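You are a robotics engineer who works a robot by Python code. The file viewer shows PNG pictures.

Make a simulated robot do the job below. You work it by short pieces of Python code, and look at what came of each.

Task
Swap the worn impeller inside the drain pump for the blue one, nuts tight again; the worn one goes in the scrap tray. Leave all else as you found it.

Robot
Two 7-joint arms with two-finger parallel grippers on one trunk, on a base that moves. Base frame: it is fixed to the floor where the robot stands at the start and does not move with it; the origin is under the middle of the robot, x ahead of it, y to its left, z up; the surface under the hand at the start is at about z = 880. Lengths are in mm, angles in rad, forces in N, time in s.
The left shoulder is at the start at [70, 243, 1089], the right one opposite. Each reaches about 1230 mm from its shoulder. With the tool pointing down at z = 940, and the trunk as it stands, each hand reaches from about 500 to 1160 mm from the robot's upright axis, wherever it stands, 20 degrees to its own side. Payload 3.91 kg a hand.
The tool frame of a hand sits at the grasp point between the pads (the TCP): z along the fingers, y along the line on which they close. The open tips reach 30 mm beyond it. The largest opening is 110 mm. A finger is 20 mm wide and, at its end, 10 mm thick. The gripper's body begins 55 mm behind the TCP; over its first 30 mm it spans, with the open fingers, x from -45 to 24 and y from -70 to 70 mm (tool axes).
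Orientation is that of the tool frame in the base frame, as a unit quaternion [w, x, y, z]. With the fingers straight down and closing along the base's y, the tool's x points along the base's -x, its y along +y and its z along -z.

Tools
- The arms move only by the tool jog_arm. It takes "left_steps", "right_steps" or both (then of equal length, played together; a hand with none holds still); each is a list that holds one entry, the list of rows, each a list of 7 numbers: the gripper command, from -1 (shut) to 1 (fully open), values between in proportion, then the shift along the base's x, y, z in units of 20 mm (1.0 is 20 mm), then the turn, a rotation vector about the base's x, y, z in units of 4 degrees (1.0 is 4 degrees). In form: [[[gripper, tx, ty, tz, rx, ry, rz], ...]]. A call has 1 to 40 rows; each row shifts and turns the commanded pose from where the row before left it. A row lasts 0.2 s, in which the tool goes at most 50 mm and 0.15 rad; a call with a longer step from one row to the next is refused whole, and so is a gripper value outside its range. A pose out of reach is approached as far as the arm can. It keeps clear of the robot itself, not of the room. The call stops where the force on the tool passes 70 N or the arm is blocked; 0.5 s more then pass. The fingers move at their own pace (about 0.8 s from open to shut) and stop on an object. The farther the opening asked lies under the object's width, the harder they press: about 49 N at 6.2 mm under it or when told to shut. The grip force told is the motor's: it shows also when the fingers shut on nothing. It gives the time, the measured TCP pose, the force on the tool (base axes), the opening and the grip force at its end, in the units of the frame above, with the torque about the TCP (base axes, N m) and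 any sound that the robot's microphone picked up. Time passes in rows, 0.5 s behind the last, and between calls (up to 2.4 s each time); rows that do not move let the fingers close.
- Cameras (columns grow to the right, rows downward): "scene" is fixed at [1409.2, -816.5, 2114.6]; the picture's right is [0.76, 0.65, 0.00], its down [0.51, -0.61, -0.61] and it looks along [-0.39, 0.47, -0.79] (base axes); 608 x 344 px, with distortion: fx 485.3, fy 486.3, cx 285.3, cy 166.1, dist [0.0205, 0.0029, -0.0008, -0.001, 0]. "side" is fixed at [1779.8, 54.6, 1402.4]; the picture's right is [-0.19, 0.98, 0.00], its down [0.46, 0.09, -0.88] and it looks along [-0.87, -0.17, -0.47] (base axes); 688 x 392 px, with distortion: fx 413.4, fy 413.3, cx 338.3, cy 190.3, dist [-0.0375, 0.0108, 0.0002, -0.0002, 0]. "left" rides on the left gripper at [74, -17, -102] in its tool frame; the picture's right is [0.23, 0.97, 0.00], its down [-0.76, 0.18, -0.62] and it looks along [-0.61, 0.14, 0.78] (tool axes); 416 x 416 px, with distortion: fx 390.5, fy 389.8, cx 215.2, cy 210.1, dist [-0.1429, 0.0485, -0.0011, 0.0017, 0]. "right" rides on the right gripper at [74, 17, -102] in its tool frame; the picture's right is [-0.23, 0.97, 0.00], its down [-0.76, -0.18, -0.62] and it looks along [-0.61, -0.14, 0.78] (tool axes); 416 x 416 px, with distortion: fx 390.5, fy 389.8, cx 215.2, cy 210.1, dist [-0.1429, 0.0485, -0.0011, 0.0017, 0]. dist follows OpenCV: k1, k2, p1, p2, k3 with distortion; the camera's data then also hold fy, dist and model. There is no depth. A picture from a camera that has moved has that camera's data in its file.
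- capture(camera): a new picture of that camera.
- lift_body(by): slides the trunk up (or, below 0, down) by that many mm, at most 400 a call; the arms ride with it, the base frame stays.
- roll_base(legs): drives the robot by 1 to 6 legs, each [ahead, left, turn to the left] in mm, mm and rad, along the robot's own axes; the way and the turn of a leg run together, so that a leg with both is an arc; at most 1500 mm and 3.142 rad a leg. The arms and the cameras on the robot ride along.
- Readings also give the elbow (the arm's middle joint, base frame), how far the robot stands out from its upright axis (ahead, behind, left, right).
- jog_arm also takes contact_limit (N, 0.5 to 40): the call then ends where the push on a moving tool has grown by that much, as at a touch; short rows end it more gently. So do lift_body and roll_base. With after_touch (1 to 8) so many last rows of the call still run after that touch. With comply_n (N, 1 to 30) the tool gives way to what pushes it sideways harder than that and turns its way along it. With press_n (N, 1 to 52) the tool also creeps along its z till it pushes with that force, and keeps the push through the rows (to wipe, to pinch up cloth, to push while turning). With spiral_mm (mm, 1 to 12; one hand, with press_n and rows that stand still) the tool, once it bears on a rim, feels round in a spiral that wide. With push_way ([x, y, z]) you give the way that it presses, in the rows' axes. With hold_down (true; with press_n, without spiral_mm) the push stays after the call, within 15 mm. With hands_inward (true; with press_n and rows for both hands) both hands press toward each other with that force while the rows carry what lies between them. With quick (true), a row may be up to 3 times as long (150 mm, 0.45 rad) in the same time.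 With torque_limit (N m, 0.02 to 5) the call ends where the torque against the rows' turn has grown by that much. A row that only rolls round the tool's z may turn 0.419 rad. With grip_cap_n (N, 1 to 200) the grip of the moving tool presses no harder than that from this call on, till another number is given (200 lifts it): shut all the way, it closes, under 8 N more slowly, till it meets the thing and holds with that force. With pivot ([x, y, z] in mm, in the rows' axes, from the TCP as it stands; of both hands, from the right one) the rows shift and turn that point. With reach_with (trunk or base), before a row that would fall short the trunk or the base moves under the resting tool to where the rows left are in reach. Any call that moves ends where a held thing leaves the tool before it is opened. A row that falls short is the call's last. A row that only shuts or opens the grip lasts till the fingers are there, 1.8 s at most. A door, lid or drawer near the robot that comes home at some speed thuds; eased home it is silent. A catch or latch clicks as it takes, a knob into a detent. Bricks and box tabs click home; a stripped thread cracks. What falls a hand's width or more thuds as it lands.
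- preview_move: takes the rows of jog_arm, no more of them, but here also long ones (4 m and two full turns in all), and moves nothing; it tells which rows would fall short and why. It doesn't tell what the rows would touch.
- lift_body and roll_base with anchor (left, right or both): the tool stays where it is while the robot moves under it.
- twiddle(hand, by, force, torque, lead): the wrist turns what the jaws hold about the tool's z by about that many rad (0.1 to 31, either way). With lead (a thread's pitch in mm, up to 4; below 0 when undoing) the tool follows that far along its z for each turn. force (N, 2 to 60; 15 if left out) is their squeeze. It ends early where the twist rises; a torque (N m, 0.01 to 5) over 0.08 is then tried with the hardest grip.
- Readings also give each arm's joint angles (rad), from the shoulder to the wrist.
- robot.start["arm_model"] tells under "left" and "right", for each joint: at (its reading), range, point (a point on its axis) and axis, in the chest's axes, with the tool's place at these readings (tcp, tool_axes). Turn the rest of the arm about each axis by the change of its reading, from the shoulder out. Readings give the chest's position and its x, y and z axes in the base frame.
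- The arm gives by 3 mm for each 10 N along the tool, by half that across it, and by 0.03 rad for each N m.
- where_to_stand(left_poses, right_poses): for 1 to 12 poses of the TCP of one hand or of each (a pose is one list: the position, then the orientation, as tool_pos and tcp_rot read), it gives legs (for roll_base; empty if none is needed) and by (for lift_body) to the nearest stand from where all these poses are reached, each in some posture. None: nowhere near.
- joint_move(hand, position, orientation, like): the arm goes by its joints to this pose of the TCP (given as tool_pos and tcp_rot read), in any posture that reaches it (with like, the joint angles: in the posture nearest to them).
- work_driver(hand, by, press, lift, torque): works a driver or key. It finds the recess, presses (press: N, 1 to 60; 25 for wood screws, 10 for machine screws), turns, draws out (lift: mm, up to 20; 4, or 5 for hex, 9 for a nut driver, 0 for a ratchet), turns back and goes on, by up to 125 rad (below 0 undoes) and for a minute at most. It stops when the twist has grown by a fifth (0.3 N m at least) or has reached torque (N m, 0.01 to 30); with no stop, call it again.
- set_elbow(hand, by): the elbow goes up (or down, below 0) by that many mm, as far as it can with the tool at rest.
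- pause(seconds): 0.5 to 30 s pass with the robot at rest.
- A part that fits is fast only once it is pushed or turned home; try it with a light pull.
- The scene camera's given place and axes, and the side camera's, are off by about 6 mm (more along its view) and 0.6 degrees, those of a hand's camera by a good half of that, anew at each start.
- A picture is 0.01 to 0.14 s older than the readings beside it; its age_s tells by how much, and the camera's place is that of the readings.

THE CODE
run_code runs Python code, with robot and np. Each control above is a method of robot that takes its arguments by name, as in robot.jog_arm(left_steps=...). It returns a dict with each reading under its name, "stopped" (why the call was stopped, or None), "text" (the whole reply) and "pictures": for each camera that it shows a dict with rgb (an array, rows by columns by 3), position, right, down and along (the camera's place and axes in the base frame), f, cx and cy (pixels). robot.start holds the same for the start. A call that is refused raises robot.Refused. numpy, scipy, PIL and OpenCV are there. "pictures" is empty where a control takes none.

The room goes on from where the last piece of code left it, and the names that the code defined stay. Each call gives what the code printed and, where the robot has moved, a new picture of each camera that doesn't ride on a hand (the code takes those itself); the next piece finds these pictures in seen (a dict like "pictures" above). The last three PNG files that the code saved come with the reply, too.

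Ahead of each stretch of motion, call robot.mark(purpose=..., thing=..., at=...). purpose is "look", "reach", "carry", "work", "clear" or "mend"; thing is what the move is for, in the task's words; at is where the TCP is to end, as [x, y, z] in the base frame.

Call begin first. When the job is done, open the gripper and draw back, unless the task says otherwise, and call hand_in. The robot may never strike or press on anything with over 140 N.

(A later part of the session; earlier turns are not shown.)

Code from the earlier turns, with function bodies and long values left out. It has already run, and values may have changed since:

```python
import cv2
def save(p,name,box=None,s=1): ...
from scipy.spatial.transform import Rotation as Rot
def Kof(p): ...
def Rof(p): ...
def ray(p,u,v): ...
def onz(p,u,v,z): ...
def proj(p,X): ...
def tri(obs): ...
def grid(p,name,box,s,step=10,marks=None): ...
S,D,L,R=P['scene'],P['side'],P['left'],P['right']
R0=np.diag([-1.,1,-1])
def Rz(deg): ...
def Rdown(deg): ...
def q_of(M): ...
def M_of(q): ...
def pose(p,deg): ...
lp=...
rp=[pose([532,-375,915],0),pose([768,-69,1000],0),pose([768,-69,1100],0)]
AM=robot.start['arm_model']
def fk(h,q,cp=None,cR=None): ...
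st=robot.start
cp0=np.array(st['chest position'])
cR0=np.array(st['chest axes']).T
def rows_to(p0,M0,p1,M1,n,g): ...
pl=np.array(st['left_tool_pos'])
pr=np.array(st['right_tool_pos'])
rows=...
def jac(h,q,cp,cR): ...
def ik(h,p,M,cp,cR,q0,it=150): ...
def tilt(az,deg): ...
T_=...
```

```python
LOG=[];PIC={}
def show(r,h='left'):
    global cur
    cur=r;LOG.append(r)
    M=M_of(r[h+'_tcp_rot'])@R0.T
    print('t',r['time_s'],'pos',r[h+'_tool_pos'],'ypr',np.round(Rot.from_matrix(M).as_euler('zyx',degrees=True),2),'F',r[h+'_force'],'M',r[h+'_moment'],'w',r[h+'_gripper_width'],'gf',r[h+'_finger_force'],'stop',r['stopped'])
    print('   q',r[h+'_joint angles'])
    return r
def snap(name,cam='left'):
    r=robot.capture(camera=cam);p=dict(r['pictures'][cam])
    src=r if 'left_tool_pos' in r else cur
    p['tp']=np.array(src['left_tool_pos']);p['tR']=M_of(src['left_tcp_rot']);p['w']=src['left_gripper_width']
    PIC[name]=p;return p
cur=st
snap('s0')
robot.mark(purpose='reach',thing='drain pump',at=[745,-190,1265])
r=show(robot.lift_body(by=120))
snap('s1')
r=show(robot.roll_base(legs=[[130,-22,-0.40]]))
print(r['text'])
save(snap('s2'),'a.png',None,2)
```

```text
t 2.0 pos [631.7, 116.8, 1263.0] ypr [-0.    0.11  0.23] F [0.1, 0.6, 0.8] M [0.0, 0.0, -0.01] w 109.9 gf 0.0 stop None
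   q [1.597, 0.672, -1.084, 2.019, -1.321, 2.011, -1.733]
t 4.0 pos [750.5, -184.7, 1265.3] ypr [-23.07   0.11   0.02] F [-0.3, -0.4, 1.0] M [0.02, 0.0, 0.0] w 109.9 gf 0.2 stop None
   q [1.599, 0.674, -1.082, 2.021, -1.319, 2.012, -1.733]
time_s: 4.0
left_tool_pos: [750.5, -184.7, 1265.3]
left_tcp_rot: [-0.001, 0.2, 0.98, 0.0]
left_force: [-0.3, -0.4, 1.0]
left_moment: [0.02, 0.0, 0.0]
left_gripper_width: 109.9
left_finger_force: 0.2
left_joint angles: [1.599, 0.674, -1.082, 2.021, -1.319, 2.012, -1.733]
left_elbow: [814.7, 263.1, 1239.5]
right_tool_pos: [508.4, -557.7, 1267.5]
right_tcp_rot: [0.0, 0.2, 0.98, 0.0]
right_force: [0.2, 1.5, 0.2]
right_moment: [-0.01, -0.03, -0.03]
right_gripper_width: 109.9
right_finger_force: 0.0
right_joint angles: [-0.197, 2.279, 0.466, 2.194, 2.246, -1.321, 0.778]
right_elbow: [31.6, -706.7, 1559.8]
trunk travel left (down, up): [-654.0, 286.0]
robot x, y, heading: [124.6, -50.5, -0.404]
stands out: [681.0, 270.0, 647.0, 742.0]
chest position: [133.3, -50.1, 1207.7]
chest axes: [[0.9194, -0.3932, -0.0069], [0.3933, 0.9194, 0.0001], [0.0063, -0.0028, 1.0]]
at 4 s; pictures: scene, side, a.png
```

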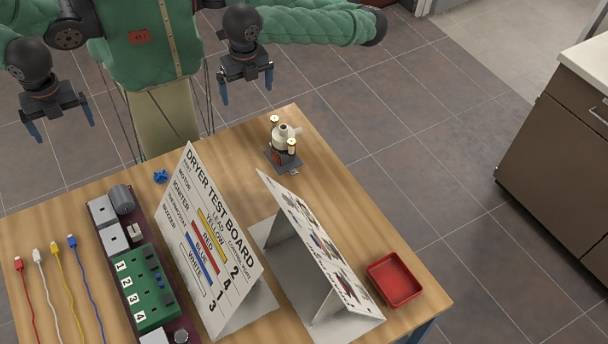

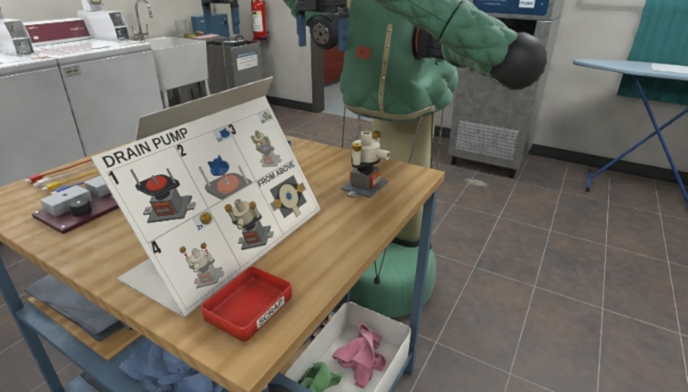

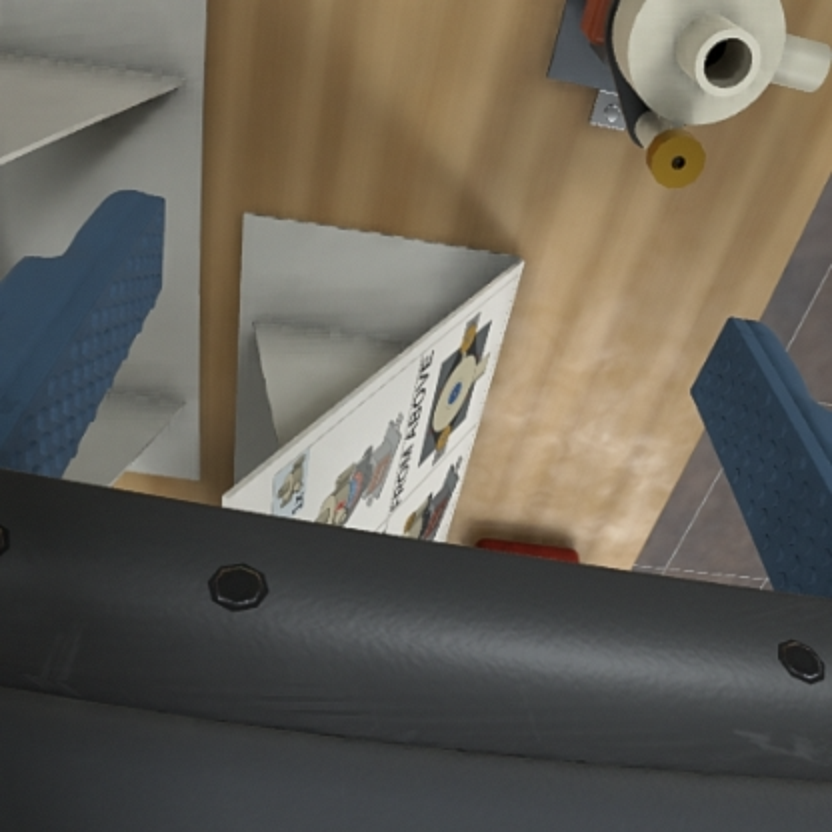

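```python
from scipy.spatial.transform import Slerp
def gcmd(w): return float(np.clip(w/55-1,-1,1))
G=1.0
def here(): return np.array(cur['left_tool_pos'],float),M_of(cur['left_tcp_rot'])
def path_rows(pts,M1=None,w=None,v=35,rad=25,rspan=(0,1),wr=7.0,start=None,gspan=None):
    p0,M0=here() if start is None else start
    if M1 is None: M1=M0
    W=[p0]+[np.array(p,float) for p in pts];C=[W[0]]
    for i in range(1,len(W)-1):
        a=W[i-1]-W[i];b=W[i+1]-W[i];rr=min(rad,np.linalg.norm(a)/2,np.linalg.norm(b)/2)
        A=W[i]+a/np.linalg.norm(a)*rr;B=W[i]+b/np.linalg.norm(b)*rr
        for t in np.linspace(0,1,12): C.append((1-t)**2*A+2*t*(1-t)*W[i]+t*t*B)
    C.append(W[-1]);C=np.array(C);s=np.r_[0,np.cumsum(np.linalg.norm(np.diff(C,axis=0),axis=1)+1e-9)]
    rv=np.degrees(Rot.from_matrix(M1@M0.T).as_rotvec())
    g=G if w is None else gcmd(w)
    for n in range(1,41):
        t=np.linspace(0,1,n+1);u=0.45*t+0.55*(3*t*t-2*t**3)
        X=np.array([np.interp(u*s[-1],s,C[:,k]) for k in range(3)]).T
        ur=np.clip((u-rspan[0])/(rspan[1]-rspan[0]),0,1)
        if np.linalg.norm(np.diff(X,axis=0),axis=1).max()<=v and np.diff(ur).max()*np.linalg.norm(rv)<=wr: break
    return [[g if (gspan is None or u[i]>=gspan) else G]+[float(x) for x in (X[i+1]-X[i])/20]+[float(x) for x in rv*(ur[i+1]-ur[i])/4] for i in range(n)]
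def go(pts,M1=None,w=None,v=35,rad=25,rspan=(0,1),wr=7.0,gspan=None,pre=[],post=[],**kw):
    global G
    rows=pre+path_rows(pts,M1,w,v,rad,rspan,wr,gspan=gspan)+post
    t=robot.preview_move(left_steps=[rows])['text']
    if 'would fall short' in t: raise Exception(t)
    r=robot.jog_arm(left_steps=[rows],**kw);G=rows[-1][0]
    return show(r)
p=PIC['s2'];print(onz(p,339,79.5,1020),onz(p,364,31,1035))
print(robot.preview_move(left_steps=[path_rows([[724,-72,1140]],Rdown(55),45)])['text'])
robot.mark(purpose='reach',thing='near nut of the drain pump',at=[717,-50,1040])
go([[724,-72,1140]],Rdown(55),w=45,wr=8.3)
save(snap('a1'),'a.png',None,2.4)
```

```text
[ 814.373  -79.802 1020.   ] [ 769.113  -62.707 1035.   ]
every row is in reach
t 7.5 pos [722.5, -73.4, 1141.0] ypr [54.77  0.36  0.2 ] F [-0.8, 0.6, -0.2] M [0.01, -0.01, 0.01] w 45.2 gf 0.1 stop None
   q [1.766, 1.002, -1.503, 2.286, -1.337, 1.677, -0.482]
at 7 s; pictures: scene, side, a.png
```

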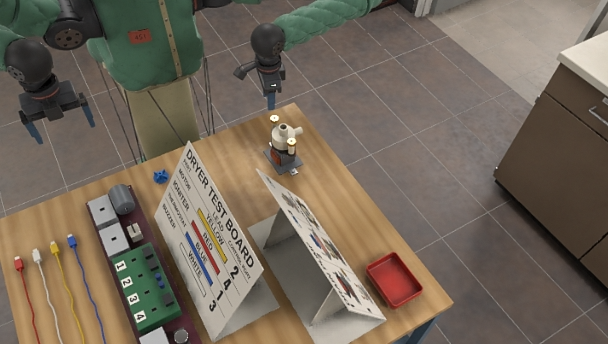

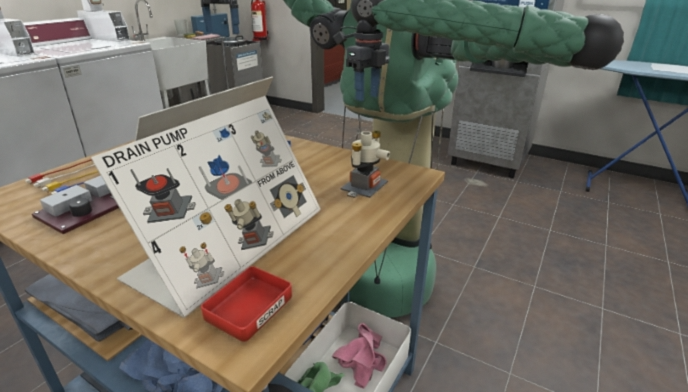

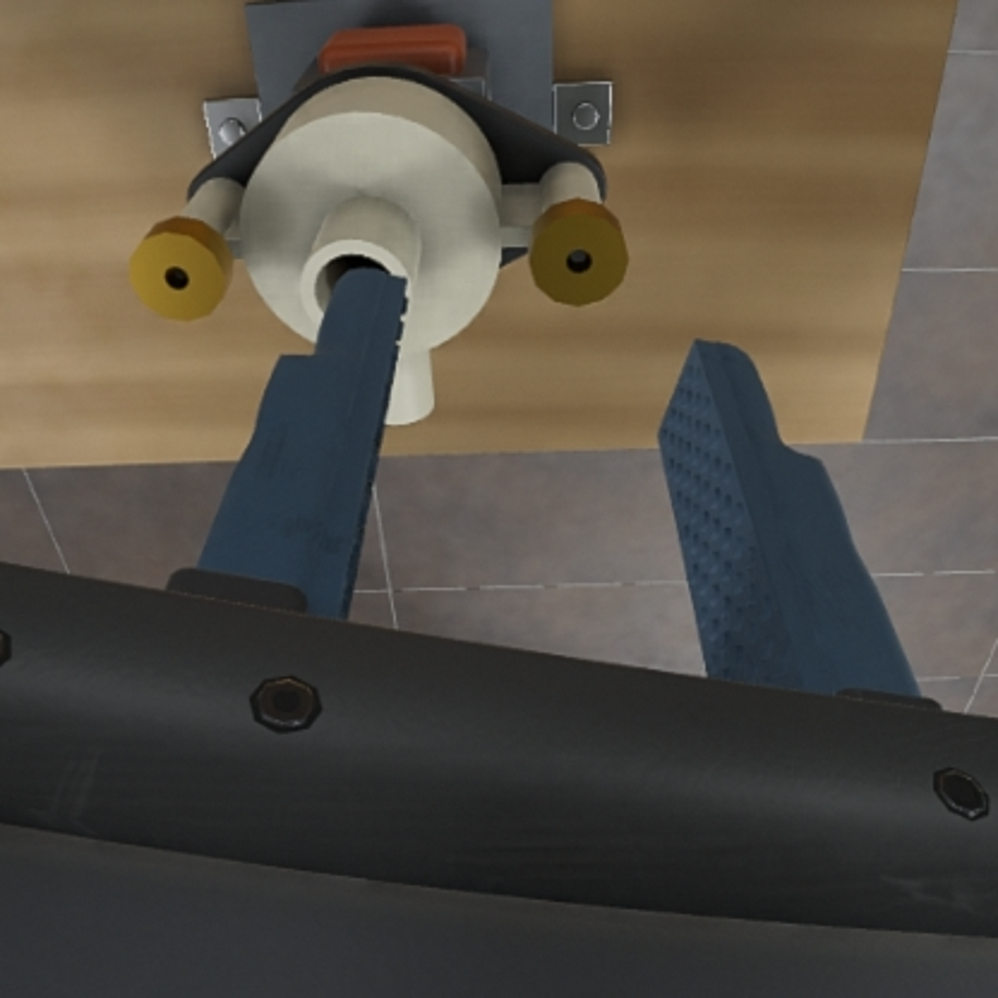

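```python
def px(x,y,s=2.4,o=(0,0)): return ((x+.5)/s-.5+o[0],(y+.5)/s-.5+o[1])
a1=PIC['a1'];s2=PIC['s2']
print('B',tri([(a1,*px(176,277)),(s2,*px(678,162,2))]))
print('tab',tri([(a1,*px(231,130)),(s2,*px(611,112,2))]), tri([(a1,*px(586,116)),(PIC['s0'],*px(74,139,2))]))
print('corner',tri([(a1,*px(863,439)),(PIC['s0'],*px(513,69,2))]))
for z in (1015,1020): print(onz(a1,*px(579,260),z),onz(a1,*px(176,277),z))
def toolcam(p):
    q=dict(p);q['position']=p['tR'].T@(p['position']-p['tp'])
    for k in ['right','down','along']: q[k]=p['tR'].T@p[k]
    return q
for n in ['s0','s2','a1']:
    t=toolcam(PIC[n]);print(t['position'],t['right'],t['down'],t['along'])
t=toolcam(a1)
mk=proj(t,[[x,y,30] for x in(-10,10) for y in (-22.6,22.6)])
grid(a1,'a.png',(120,70,340,220),5,10,mk)
mk=proj(t,[[x,y,30] for x in(-10,10) for y in (-55,55)])
grid(s2,'b.png',(30,60,416,240),3,10,mk)
save(PIC['s1'],'c.png',None,2)
```

```text
B (array([ 818.768,  -79.329, 1012.248]), [array([1.1, 1.7]), array([-1.4,  0.3])])
tab (array([821.834, -92.322, 914.864]), [array([0.2, 1.3]), array([-0.9, -0.2])]) (array([707.422, -40.508, 883.668]), [array([-0.4,  0.5]), array([-0.3, -0.6])])
corner (array([633.87 , 155.793, 875.616]), [array([-0.8,  1. ]), array([-0.4, -1.6])])
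[ 716.826  -44.357 1015.   ] [ 817.307  -81.419 1015.   ]
[ 716.352  -46.554 1020.   ] [ 814.631  -82.804 1020.   ]
[  73.4    -16.396 -100.966] [0.227 0.974 0.002] [-0.763  0.179 -0.621] [-0.606  0.139  0.783]
[  76.779  -17.765 -102.343] [ 0.226  0.974 -0.002] [-0.761  0.176 -0.624] [-0.608  0.143  0.781]
[  73.988  -18.041 -102.173] [0.229 0.973 0.001] [-0.76   0.179 -0.624] [-0.608  0.142  0.781]
at 7 s; pictures: a.png, b.png, c.png
```

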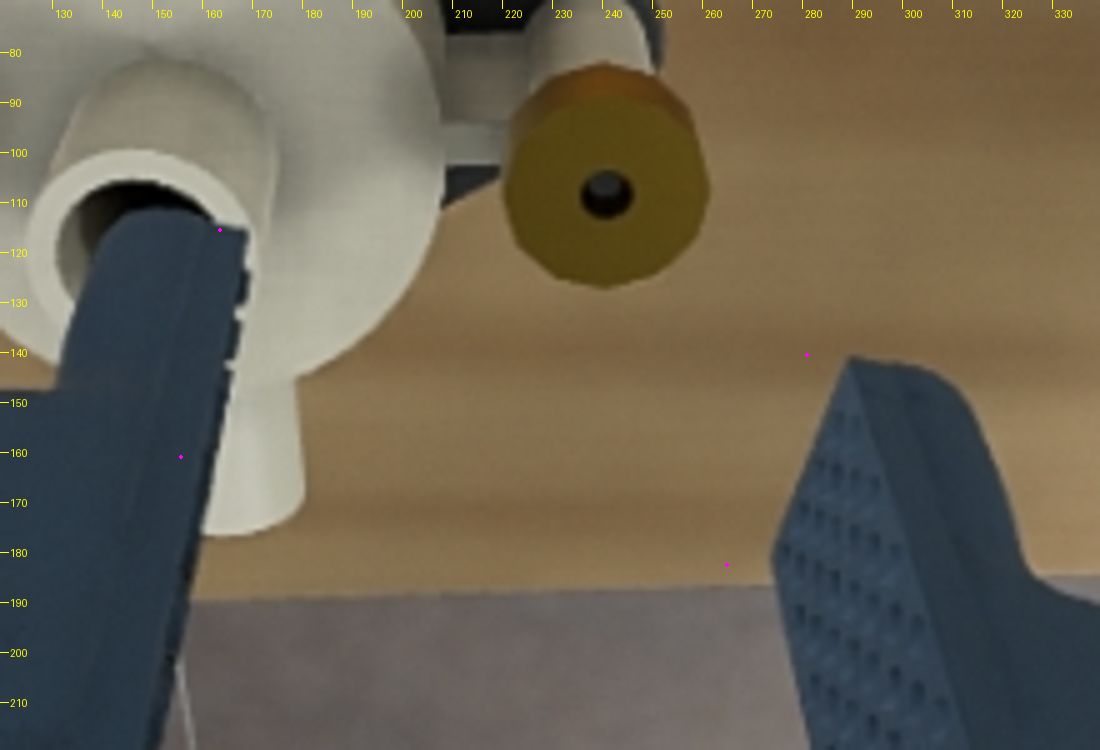

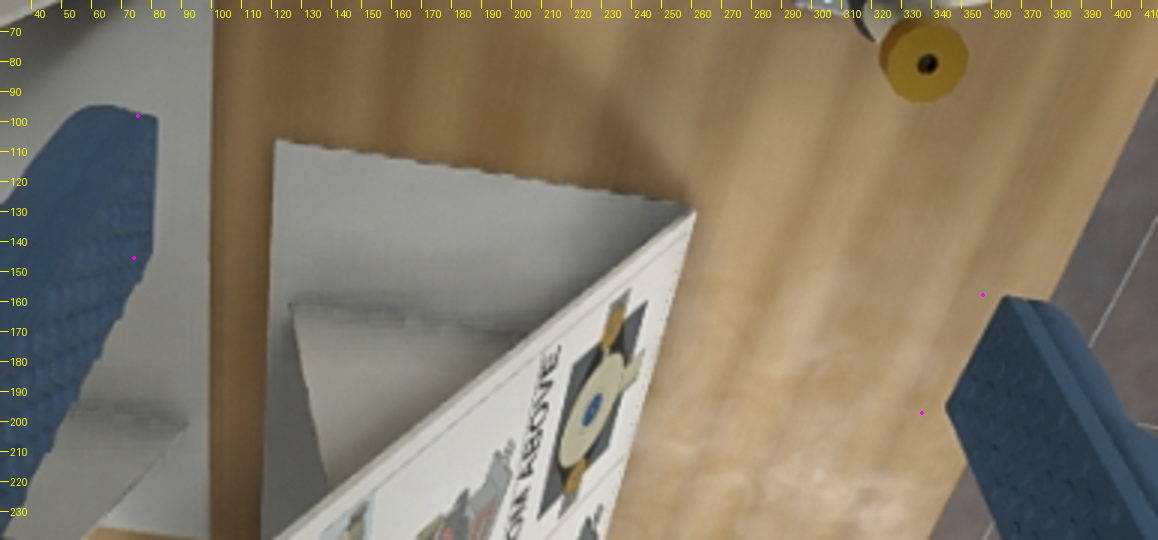

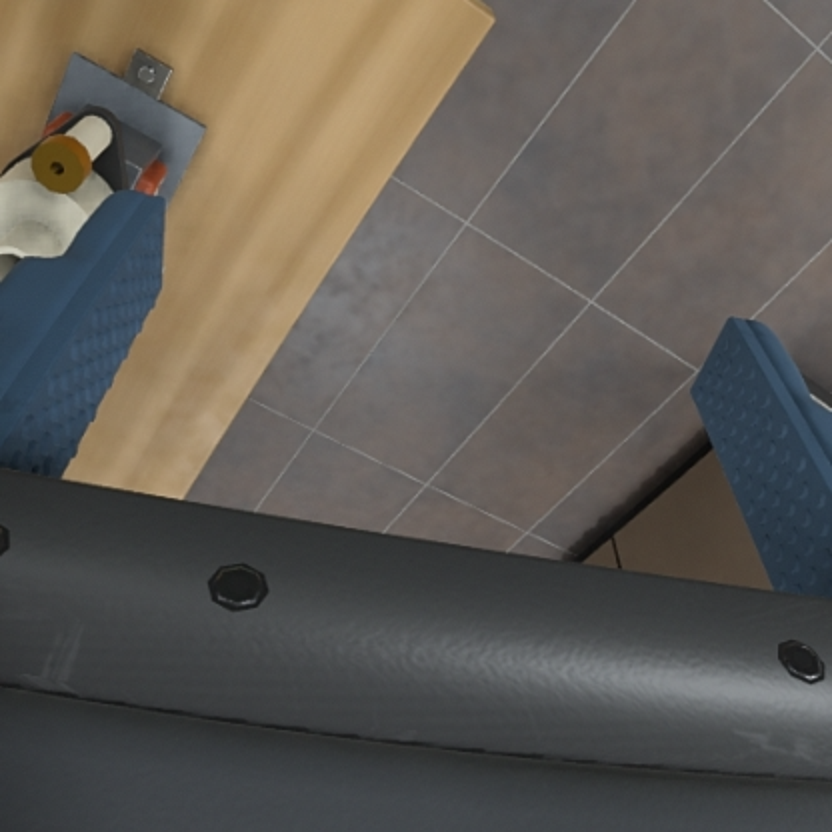

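```python
for i in range(3):
    r=robot.capture(camera='left');p=r['pictures']['left'];print(r.keys(),r['text'],p['position'],p['right'],p['along'])
print(a1['position'],a1['tp'])
print(cur['text'])
for r in [st]+LOG:
    pts,T=fk('left',r['left_joint angles'],np.array(r['chest position']),np.array(r['chest axes']).T)
    print(pts[-1],r['left_tool_pos'],pts[-1]-r['left_tool_pos'])
```

```text
dict_keys(['stopped', 'text', 'taken', 'pictures']) taken [ 695.2 -144.6 1243.1] [-0.927  0.374  0.006] [ 0.23   0.581 -0.78 ]
dict_keys(['stopped', 'text', 'taken', 'pictures']) taken [ 695.2 -144.6 1243.1] [-0.927  0.374  0.006] [ 0.23   0.581 -0.78 ]
dict_keys(['stopped', 'text', 'taken', 'pictures']) taken [ 695.2 -144.6 1243.1] [-0.927  0.374  0.006] [ 0.23   0.581 -0.78 ]
[ 695.2 -144.6 1243.1] [ 722.5  -73.4 1141. ]
time_s: 7.5
left_tool_pos: [722.5, -73.4, 1141.0]
left_tcp_rot: [-0.002, -0.46, 0.888, 0.003]
left_force: [-0.8, 0.6, -0.2]
left_moment: [0.01, -0.01, 0.01]
left_gripper_width: 45.2
left_finger_force: 0.1
left_joint angles: [1.766, 1.002, -1.503, 2.286, -1.337, 1.677, -0.482]
left_elbow: [746.5, 423.9, 1272.9]
right_tool_pos: [509.1, -559.7, 1265.1]
right_tcp_rot: [0.0, 0.2, 0.98, 0.001]
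right_force: [0.5, -1.1, 0.1]
right_moment: [0.02, 0.03, 0.01]
right_gripper_width: 109.9
right_finger_force: 0.1
right_joint angles: [-0.202, 2.279, 0.464, 2.192, 2.246, -1.319, 0.777]
right_elbow: [33.1, -708.5, 1557.8]
left joints allow a turn about the tool's z of: [2.443, -3.491]
trunk travel left (down, up): [-654.0, 286.0]
robot x, y, heading: [124.3, -50.3, -0.402]
stands out: [622.0, 270.0, 758.0, 742.0]
chest position: [133.2, -49.9, 1207.8]
chest axes: [[0.9199, -0.3921, -0.007], [0.3922, 0.9199, 0.0002], [0.0063, -0.0029, 1.0]]
[ 621.734  118.364 1151.301] [630.0, 116.1, 1145.4] [-8.266  2.264  5.901]
[ 622.325  117.631 1268.632] [631.7, 116.8, 1263.0] [-9.375  0.831  5.632]
[ 742.832 -180.269 1270.537] [750.5, -184.7, 1265.3] [-7.668  4.431  5.237]
[ 717.193  -68.602 1144.621] [722.5, -73.4, 1141.0] [-5.307  4.798  3.621]
at 7 s; pictures: none, as the robot has not moved
```

```python
CO=np.array([74,-17,-102.])
_al=-CO+np.array([0,0,0.]);
CR=np.mean([Rof(toolcam(PIC[n])) for n in PIC],axis=0);u_,_,v_=np.linalg.svd(CR);CR=u_@v_
def orth(M):
    u_,_,v_=np.linalg.svd(M);return u_@v_
def tcp_from_cam(p):
    M=orth(Rof(p))@CR.T;return p['position']-M@CO,M
RC=[]
def rcam():
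    p=robot.capture(camera='right')['pictures']['right'];RC.append(p['position']);print('rcam',p['position'],p['along'],cur['right_tool_pos'])
rcam()
for n in PIC: print(n,tcp_from_cam(PIC[n])[0],PIC[n]['tp'])
print('A',tri([(a1,240.8,108.2),(PIC['s1'],*px(57,168,2))]))
go([[718,-47,1078]],Rdown(70),v=25)
p=snap('a2');save(p,'a.png',None,2.4);print(tcp_from_cam(p)[0]);rcam()
```

```text
rcam [ 449.6 -515.2 1368.4] [ 0.502 -0.366 -0.783] [509.1, -559.7, 1265.1]
s0 [ 630.442  116.445 1144.209] [ 630.   116.1 1145.4]
s1 [ 632.499  116.197 1263.149] [ 631.7  116.8 1263. ]
s2 [ 747.811 -184.209 1265.757] [ 750.5 -184.7 1265.3]
a1 [ 723.35   -73.81  1141.289] [ 722.5  -73.4 1141. ]
A (array([ 718.445,  -43.864, 1015.983]), [array([-1.9,  2. ]), array([-0.6, -1.9])])
t 8.7 pos [716.6, -47.0, 1077.4] ypr [70.37 -0.39 -0.15] F [-0.4, -0.2, -0.1] M [0.02, -0.02, 0.0] w 45.2 gf 0.1 stop None
   q [1.705, 1.073, -1.571, 2.353, -1.456, 1.606, -0.229]
[ 717.871  -47.183 1077.178]
rcam [ 449.7 -514.9 1368.4] [ 0.502 -0.367 -0.783] [509.1, -559.5, 1265.1]
at 9 s; pictures: scene, side, a.png
```

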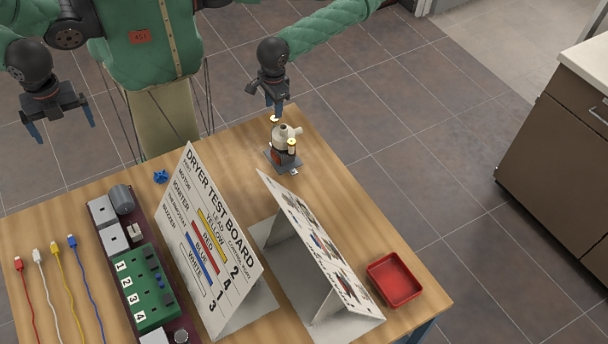

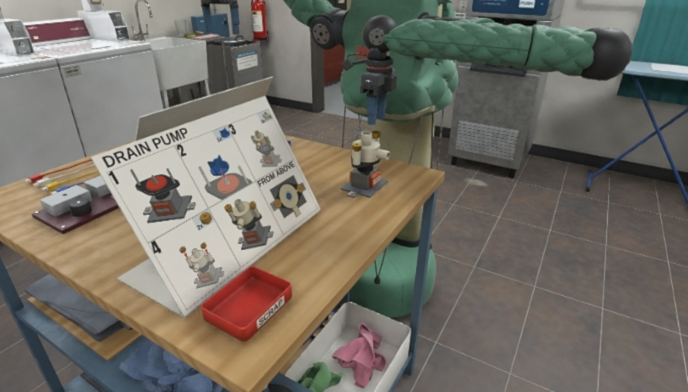

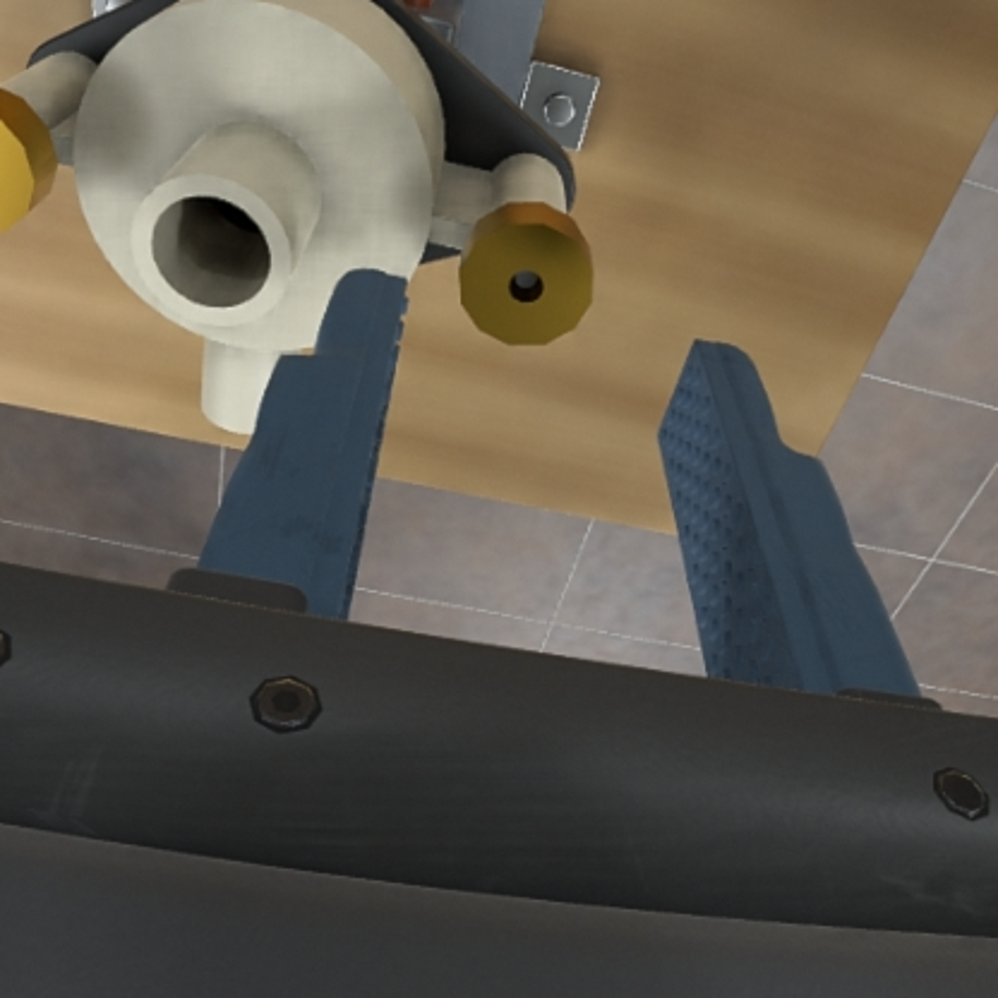

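```python
from scipy.optimize import least_squares
KL=Kof(a1);DL=np.array(a1['dist'])
def pcam(Y,K=KL,Dd=DL):
    Y=np.atleast_2d(Y);x=Y[:,0]/Y[:,2];y=Y[:,1]/Y[:,2];r2=x*x+y*y;k=1+Dd[0]*r2+Dd[1]*r2*r2
    xd=x*k+2*Dd[2]*x*y+Dd[3]*(r2+2*x*x);yd=y*k+Dd[2]*(r2+2*y*y)+2*Dd[3]*x*y
    return np.c_[K[0,0]*xd+K[0,2],K[1,1]*yd+K[1,2]]
def rv(v): return cv2.Rodrigues(np.radians(np.array(v,float)))[0]
def tpose(p):
    a,M=tcp_from_cam(p);return (a+p['tp'])/2,orth(M+p['tR'])
OBS=[('a1','A',240.8,108.2),('a2','A',*px(526,286.5)),('s1','A',*px(57,168,2)),('a1','B',*px(176,277)),('s2','B',*px(678,162,2)),
('a2','I',*px(211,251)),('s2','I',*px(728,62,2)),('a1','t1',*px(586,116)),('a2','t1',*px(559,110)),('s0','t1',*px(74,139,2)),('s1','t1',*px(147,74,2)),
('a1','c',*px(863,439)),('s0','c',*px(513,69,2)),('s1','c',*px(494,18,2)),
('S','A',274,117.5),('D','A',375.5,132),('S','B',291,140.5),('D','B',356.4,143.8),('S','I',283,126.2),('D','I',366,132.5),('S','c',293.7,101.7),('D','c',444,171.5),
('S','k1',255.3,167.5),('D','k1',265,95),('s2','k1',*px(223,496,2)),('S','k2',303,199),('D','k2',320,209),('s2','k2',*px(524,262,2))]
FO=[(1,1,45.2,289.5,141.0),(-1,1,45.2,273.7,181.5),(1,-1,45.2,168.8,115.8),(1,-1,109.9,82.3,98.8),(-1,-1,109.9,80.5,143.5),(1,1,109.9,364.5,158.2),(-1,1,109.9,345.3,195)]
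PT={}
def BA(verbose=True):
    global HE_t,HE_R,PT,POSE,FIX
    pics=sorted({o[0] for o in OBS}-{'S','D'});pts=sorted({o[1] for o in OBS})
    ALL=dict(PIC,S=S,D=D)
    X0=[PT[n] if n in PT else tri([(ALL[o[0]],o[2],o[3]) for o in OBS if o[1]==n])[0] for n in pts]
    TP={n:tpose(PIC[n]) for n in pics}
    def un(x):
        return x[:6],x[6:9],x[9:21].reshape(2,6),x[21:21+6*len(pics)].reshape(-1,6),x[21+6*len(pics):].reshape(-1,3)
    def f(x):
        he,fg,fx,dp,X=un(x);t=CO+he[:3];Rc=rv(he[3:])@CR;res=[]
        for n,k,u,v in OBS:
            Xk=X[pts.index(k)]
            if n in('S','D'):
                p=ALL[n];e=fx[int(n=='D')];Y=(Xk-p['position']-e[:3])@(rv(e[3:])@Rof(p));res+=list((pcam(Y,Kof(p),p['dist'])[0]-[u,v])/0.5)
            else:
                e=dp[pics.index(n)];tp,tR=TP[n];tp=tp+e[:3];tR=rv(e[3:])@tR
                res+=list((pcam(((Xk-tp)@tR-t)@Rc)[0]-[u,v])/(1.0 if k[0] in 'ck' else 0.4))
        for sx,sy,w,u,v in FO:
            res+=list((pcam((np.array([sx*(10+fg[0]),sy*(w/2+fg[1]),30+fg[2]])-t)@Rc)[0]-[u,v])/0.6)
        return np.r_[res,he[:3]/3,he[3:]/0.35,fg/[1,1,0.5],(fx/[6,6,6,.6,.6,.6]).ravel(),(dp/[.7,.7,.7,.15,.15,.15]).ravel()]
    x0=np.r_[np.zeros(21+6*len(pics)),np.ravel(X0)]
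    s=least_squares(f,x0,loss='soft_l1',f_scale=2);he,fg,fx,dp,X=un(s.x)
    sd=np.sqrt(np.diag(np.linalg.inv(s.jac.T@s.jac)));sX=un(sd)[4]
    HE_t=CO+he[:3];HE_R=rv(he[3:])@CR;PT.update(dict(zip(pts,X)))
    POSE={n:(TP[n][0]+dp[i,:3],rv(dp[i,3:])@TP[n][1]) for i,n in enumerate(pics)};FIX=fx
    if verbose:
        print('he',he,sd[:6],'fg',fg,'cost',s.cost)
        for n,x,e in zip(pts,X,sX): print(n,x.round(1),e.round(1))
        rr=s.fun[:2*len(OBS)].reshape(-1,2)
        print([(o[0],o[1],r_.round(1)) for o,r_ in zip(OBS,rr) if np.abs(r_).max()>2],s.fun[2*len(OBS):2*len(OBS)+2*len(FO)].round(1))
def cal(n,tool=False):
    p=dict(PIC[n]);tp,tR=POSE[n] if n in POSE else tpose(p)
    if tool: tp,tR=np.zeros(3),np.eye(3)
    p['position']=tp+tR@HE_t;M=tR@HE_R;p['right'],p['down'],p['along']=M.T;return p
def calfix(p,cam):
    p=dict(p);e=FIX[int(cam=='side')];p['position']=p['position']+e[:3];M=rv(e[3:])@Rof(p);p['right'],p['down'],p['along']=M.T;return p
BA()
def circ(c,r,n=24,a0=0): 
    a=np.radians(a0)+np.arange(n)*2*np.pi/n;return np.array(c)+np.c_[r*np.cos(a),r*np.sin(a),0*a]
print(POSE['a2'][0])
A=PT['A'];B=PT['B'];I=PT['I'];C=(A+B)/2;print(np.linalg.norm(A-B),C)
def model():
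    return np.vstack([circ(A,13,12),circ(A-[0,0,9],13,12),circ(B,13,12),circ(B-[0,0,9],13,12),circ(I,13),circ(I-[0,0,26],13),circ(I-[0,0,26],36,48)])
grid(PIC['a2'],'a.png',(0,0,280,200),4,10,proj(cal('a2'),model()))
grid(PIC['a1'],'b.png',(40,0,280,200),4,10,proj(cal('a1'),model()))
grid(D,'c.png',(340,120,400,180),16,10,proj(calfix(D,'side'),model()))
```

```text
he [-0.489 -4.035 -0.761 -0.149 -0.114  0.068] [0.703 0.446 0.828 0.139 0.202 0.113] fg [-0.468  0.709  0.045] cost 8.739210619316722
A [ 719.5  -46.2 1017.7] [0.5 0.7 1.3]
B [ 818.3  -83.7 1018.3] [0.9 0.7 1.7]
I [ 771.3  -66.2 1032.3] [0.8 0.7 1.7]
c [636.4 153.3 879.5] [1.1 1.2 2.4]
k1 [ 873.6 -294.9 1144.7] [1.5 1.1 1.7]
k2 [ 927.2 -154.   885.3] [1.7 1.4 2.3]
t1 [709.3 -42.2 886.5] [0.8 0.8 2.1]
[] [-0.3  0.2  0.3 -1.   0.9 -0.  -0.7 -0.1 -0.2  0.4  0.3 -0.1 -0.4  0.4]
[ 717.157  -46.881 1077.474]
105.62707504559098 [ 768.922  -64.939 1018.001]
at 9 s; pictures: a.png, b.png, c.png
```

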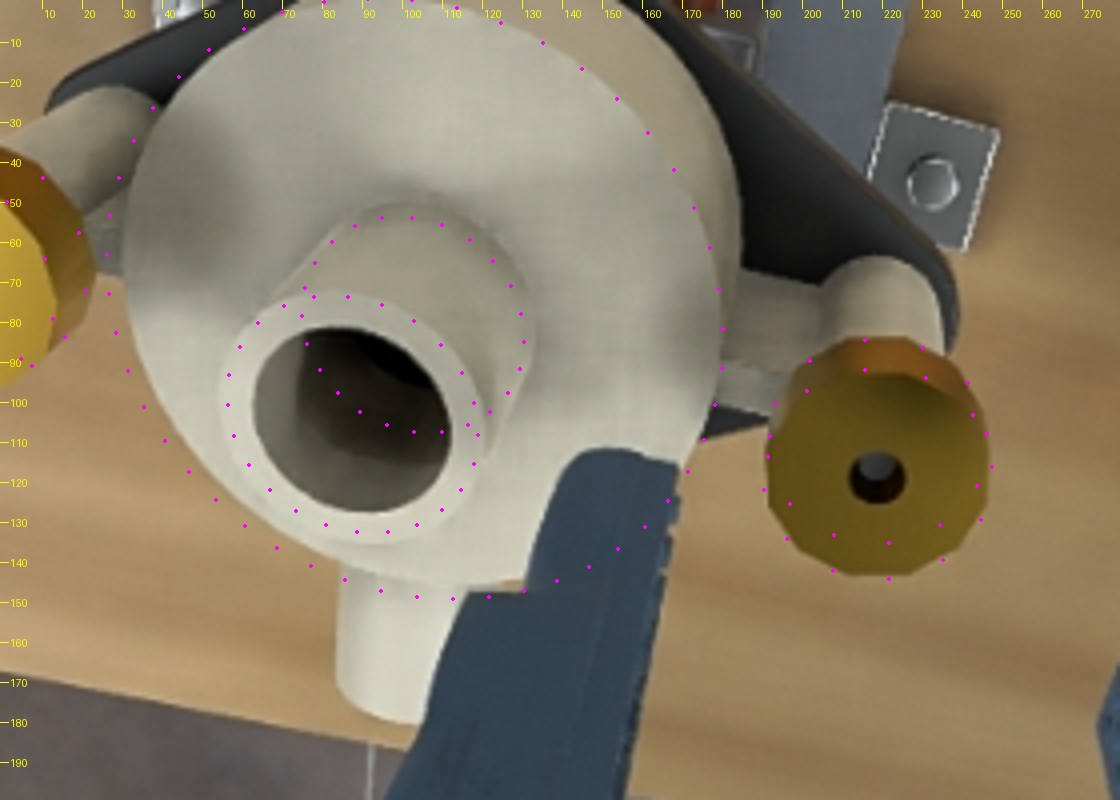

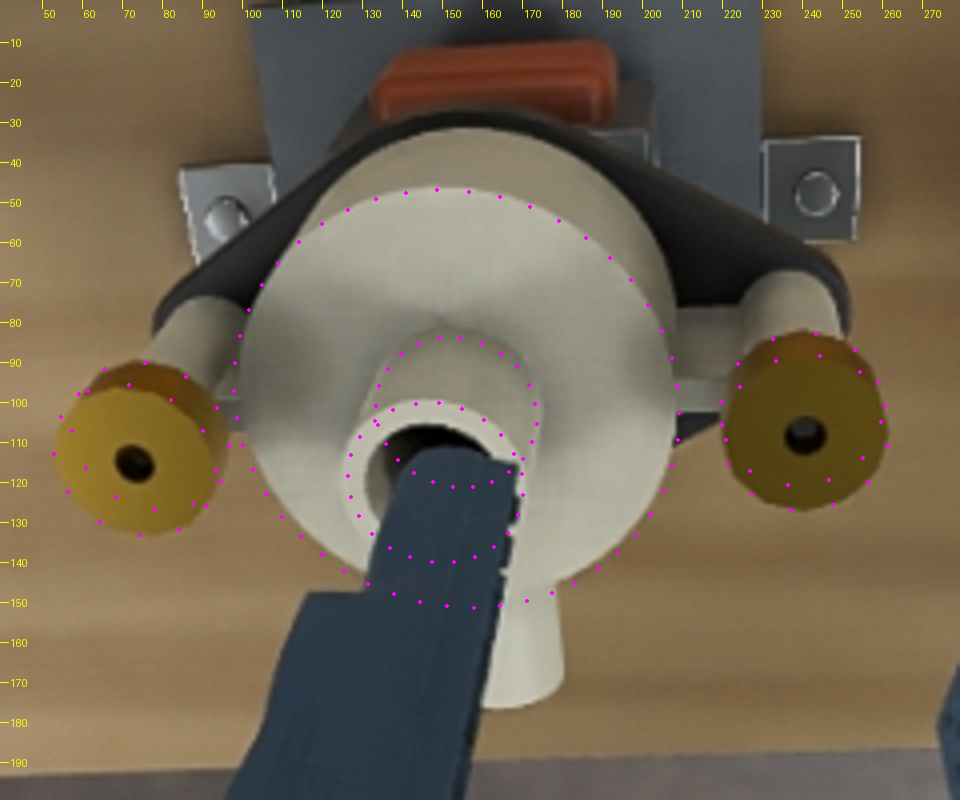

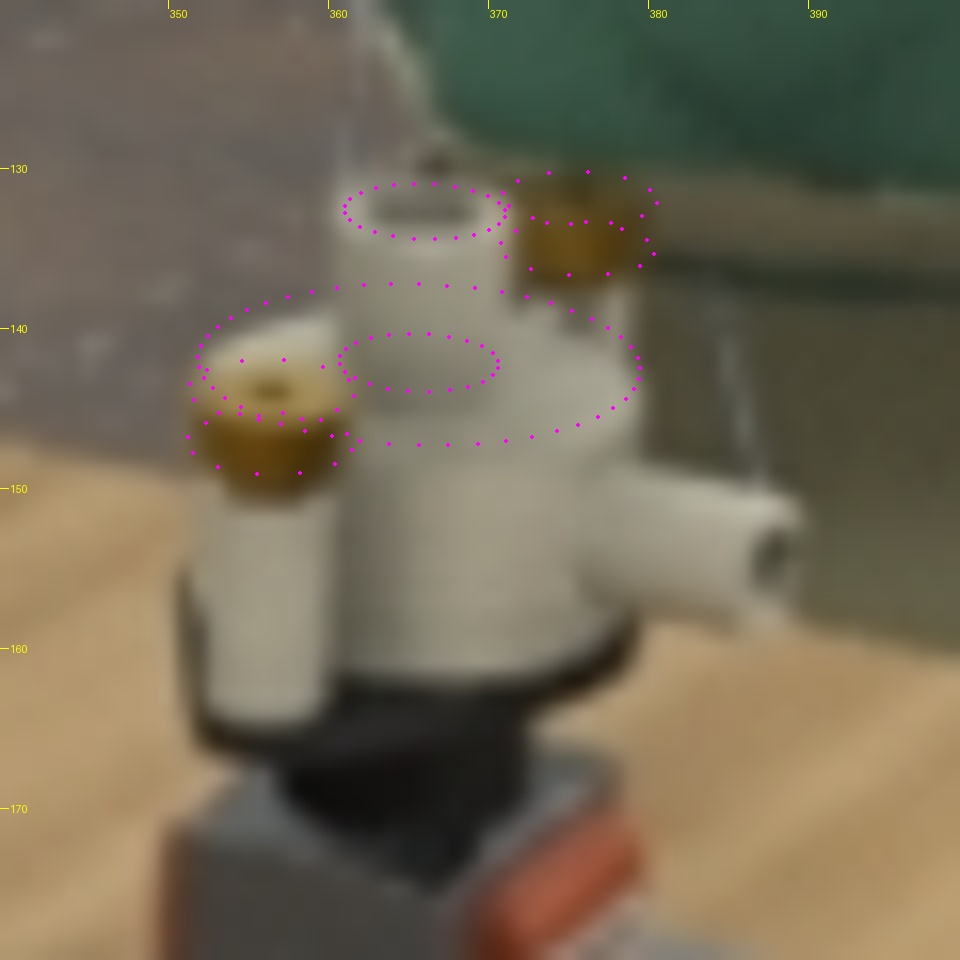

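```python
EST=[POSE['a2'][0].copy(),POSE['a2'][1].copy()]
def here(): return EST[0].copy(),EST[1].copy()
NP=[0]
def after(r,rows=None,name=None,k=0.35):
    show(r);NP[0]+=1;name=name or 'p%d'%NP[0];p=snap(name);tp,tR=tpose(p)
    if rows is None or r['stopped']: EST[0],EST[1]=tp,tR
    else:
        a=np.array(rows);e=EST[0]+a[:,1:4].sum(0)*20;M=EST[1]
        for w_ in a[:,4:7]: M=rv(w_*4)@M
        print('   innov',(tp-e).round(1))
        EST[0]=e+k*(tp-e);EST[1]=orth((1-k)*M+k*tR)
    print('  ',name,'cam tcp',tcp_from_cam(p)[0].round(1),'est',EST[0].round(1),Rot.from_matrix(EST[1]@R0.T).as_euler('zyx',degrees=True).round(2))
    for l in r['text'].split('\n'):
        if not l.startswith(('time_s','left_tool','left_tcp','left_force:','left_moment:','left_gripper','left_finger','left_joint a','left_elbow','right','trunk','robot x','stands','chest')): print('   >',l)
    return p
def jog(rows,name=None,k=0.35,**kw):
    global G
    t=robot.preview_move(left_steps=[rows])['text']
    if 'would fall short' in t: raise Exception(t)
    r=robot.jog_arm(left_steps=[rows],**kw);G=rows[-1][0]
    return after(r,None if ('press_n' in kw or 'comply_n' in kw or 'pivot' in kw) else rows,name,k)
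def go(pts,M1=None,w=None,v=35,rad=25,rspan=(0,1),wr=7.5,gspan=None,pre=[],post=[],name=None,**kw):
    return jog(pre+path_rows(pts,M1,w,v,rad,rspan,wr,gspan=gspan)+post,name,**kw)
def still(n,w=None): return [[G if w is None else gcmd(w),0,0,0,0,0,0] for _ in range(n)]
p=go([[719.5,-46.2,1056],[719.5,-46.2,1038.3]],Rdown(55),w=35,v=10,rad=8,rspan=(0,.7),name='a3',contact_limit=8)
t=cal('a3',True);zt=EST[0][2]-A[2]
grid(p,'a.png',(130,70,330,240),5,10,proj(t,np.vstack([circ([0,0,zt],12.7),circ([0,0,zt],3.2,12)])))
```

```text
t 10.6 pos [721.4, -45.4, 1038.9] ypr [55.03 -0.05  0.15] F [-0.2, -0.1, 0.5] M [0.01, 0.0, -0.01] w 35.3 gf 0.0 stop None
   q [1.639, 1.077, -1.588, 2.351, -1.524, 1.578, -0.504]
   innov [1.6 0.5 0.8]
   a3 cam tcp [ 720.8  -46.  1039.3] est [ 720.1  -46.  1038.6] [55.01  0.02  0.03]
   > left joints allow a turn about the tool's z of: [2.443, -3.491]
at 11 s; pictures: scene, side, a.png
```

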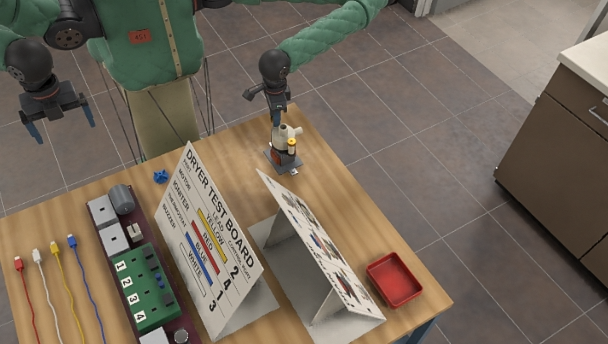

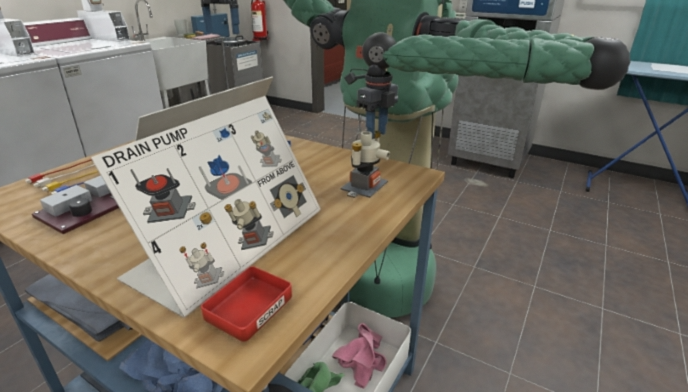

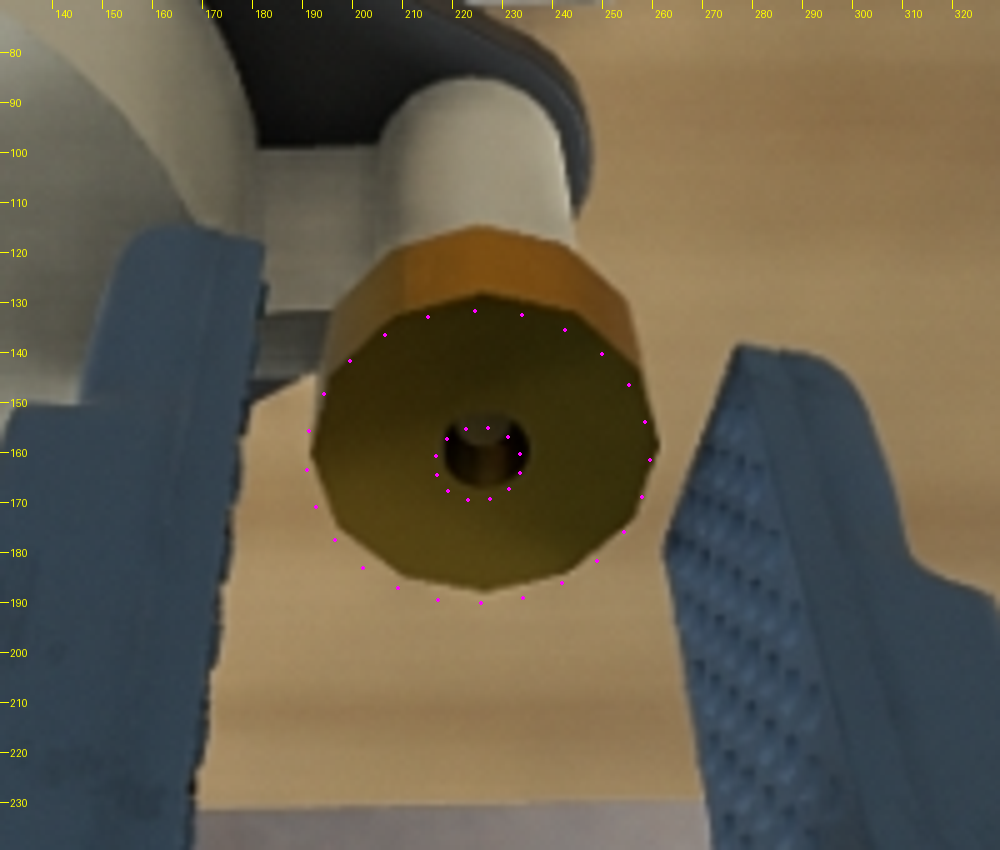

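```python
def fitpoly(p,verts,X0,r=None,n=12,idx=None):
    verts=np.array(verts,float);idx=np.arange(len(verts)) if idx is None else np.array(idx)
    best=None
    for sg in (1,-1):
        W=np.array([onz(p,u,v,X0[2]) for u,v in verts])-X0;a0=np.arctan2(W[0,1],W[0,0])-sg*idx[0]*2*np.pi/n
        def f(x):
            z,rr=(X0[2],x[3]) if r is None else (x[3],r)
            a=x[2]+sg*idx*2*np.pi/n
            return (proj(p,np.c_[x[0]+rr*np.cos(a),x[1]+rr*np.sin(a),z+0*a])-verts).ravel()
        s=least_squares(f,[X0[0],X0[1],a0,12 if r is None else X0[2]])
        if best is None or s.cost<best.cost: best=s
    x=best.x.copy();x[2]=np.degrees(x[2])%(360/n);return x,np.sqrt(np.mean(best.fun**2))
v3=[px(x,y,5,(130,70)) for x,y in [(484,292),(575,311),(640,369),(660,445),(636,518),(568,573),(484,592),(401,576),(337,526),(310,454),(328,376),(394,316)]]
print(fitpoly(t,v3,np.array([0,0,zt])))
OBS+=[('a3','A',*px(486,449.5,5,(130,70)))]
save(p,'a.png',None,2.4)
BA();print(POSE['a3'][0])
```

```text
(array([ 1.342,  0.223, 15.548, 12.916]), np.float64(0.21173182900021195))
he [-0.383 -3.999 -0.726 -0.136 -0.155  0.072] [0.674 0.434 0.825 0.135 0.187 0.113] fg [-0.464  0.712  0.045] cost 8.963200861368055
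A [ 719.7  -46.3 1017.8] [0.5 0.6 1.3]
B [ 818.5  -83.7 1018.4] [0.9 0.7 1.6]
I [ 771.4  -66.3 1032.4] [0.7 0.7 1.7]
c [636.7 153.2 879.6] [1.  1.2 2.3]
k1 [ 873.8 -294.9 1144.8] [1.5 1.1 1.6]
k2 [ 927.4 -154.1  885.5] [1.7 1.3 2.2]
t1 [709.5 -42.3 886.7] [0.7 0.7 1.9]
[] [-0.3  0.2  0.2 -1.   0.8 -0.  -0.7 -0.1 -0.2  0.4  0.3 -0.  -0.4  0.4]
[ 720.727  -45.634 1039.067]
at 11 s; pictures: a.png
```

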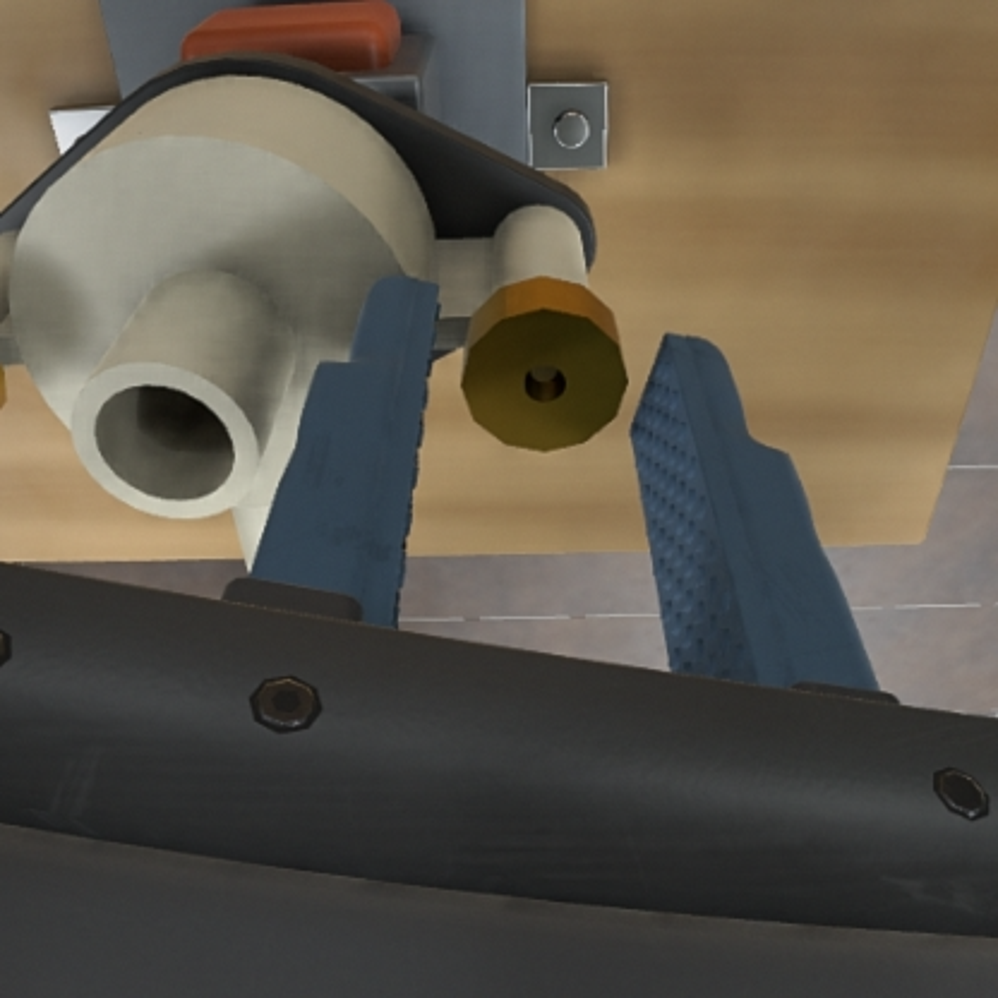

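```python
A=PT['A'];B=PT['B'];EST[0]=POSE['a3'][0].copy()
robot.mark(purpose='work',thing='near nut of the drain pump',at=[719.7,-46.3,1038])
d=(np.array([A[0],A[1],1038.0])-EST[0])/20
p=jog([[-1,*map(float,d),0,0,0]]+still(3,0),name='a4')
p=jog([[-1,0,0,0,0,0,.6],[-1,0,0,0,0,0,.6]],name='a5')
t=cal('a5',True);zt=EST[0][2]-A[2]
grid(PIC['a4'],'a.png',(130,70,330,240),5,10,proj(t,np.vstack([circ([0,0,zt],13,12,15),circ([0,0,zt],3.2,12)])))
grid(p,'b.png',(130,70,330,240),5,10,proj(t,np.vstack([circ([0,0,zt],13,12,15),circ([0,0,zt],3.2,12)])))
```

```text
t 11.5 pos [720.3, -47.2, 1038.2] ypr [55.03  0.05  0.1 ] F [0.0, 1.4, 1.7] M [0.02, 0.02, -0.02] w 24.0 gf 49.1 stop None
   q [1.637, 1.073, -1.588, 2.351, -1.524, 1.578, -0.501]
   innov [-0.1 -0.9 -0.1]
   a4 cam tcp [ 719.   -47.1 1037.6] est [ 719.7  -46.6 1038. ] [55.02  0.04  0.06]
   > left_mean force: [-0.69, 1.48, 1.42]
   > left joints allow a turn about the tool's z of: [2.443, -3.491]
t 12.2 pos [720.4, -47.2, 1038.2] ypr [59.33  0.11  0.2 ] F [1.1, 1.3, 1.3] M [0.0, -0.05, -0.12] w 24.0 gf 48.6 stop None
   q [1.634, 1.075, -1.587, 2.351, -1.524, 1.578, -0.426]
   innov [ 0.7 -0.3 -0.7]
   a5 cam tcp [ 720.5  -46.6 1036.3] est [ 720.   -46.7 1037.7] [59.64  0.09  0.09]
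   > left joints allow a turn about the tool's z of: [2.443, -3.316]
at 12 s; pictures: scene, side, a.png, b.png
```

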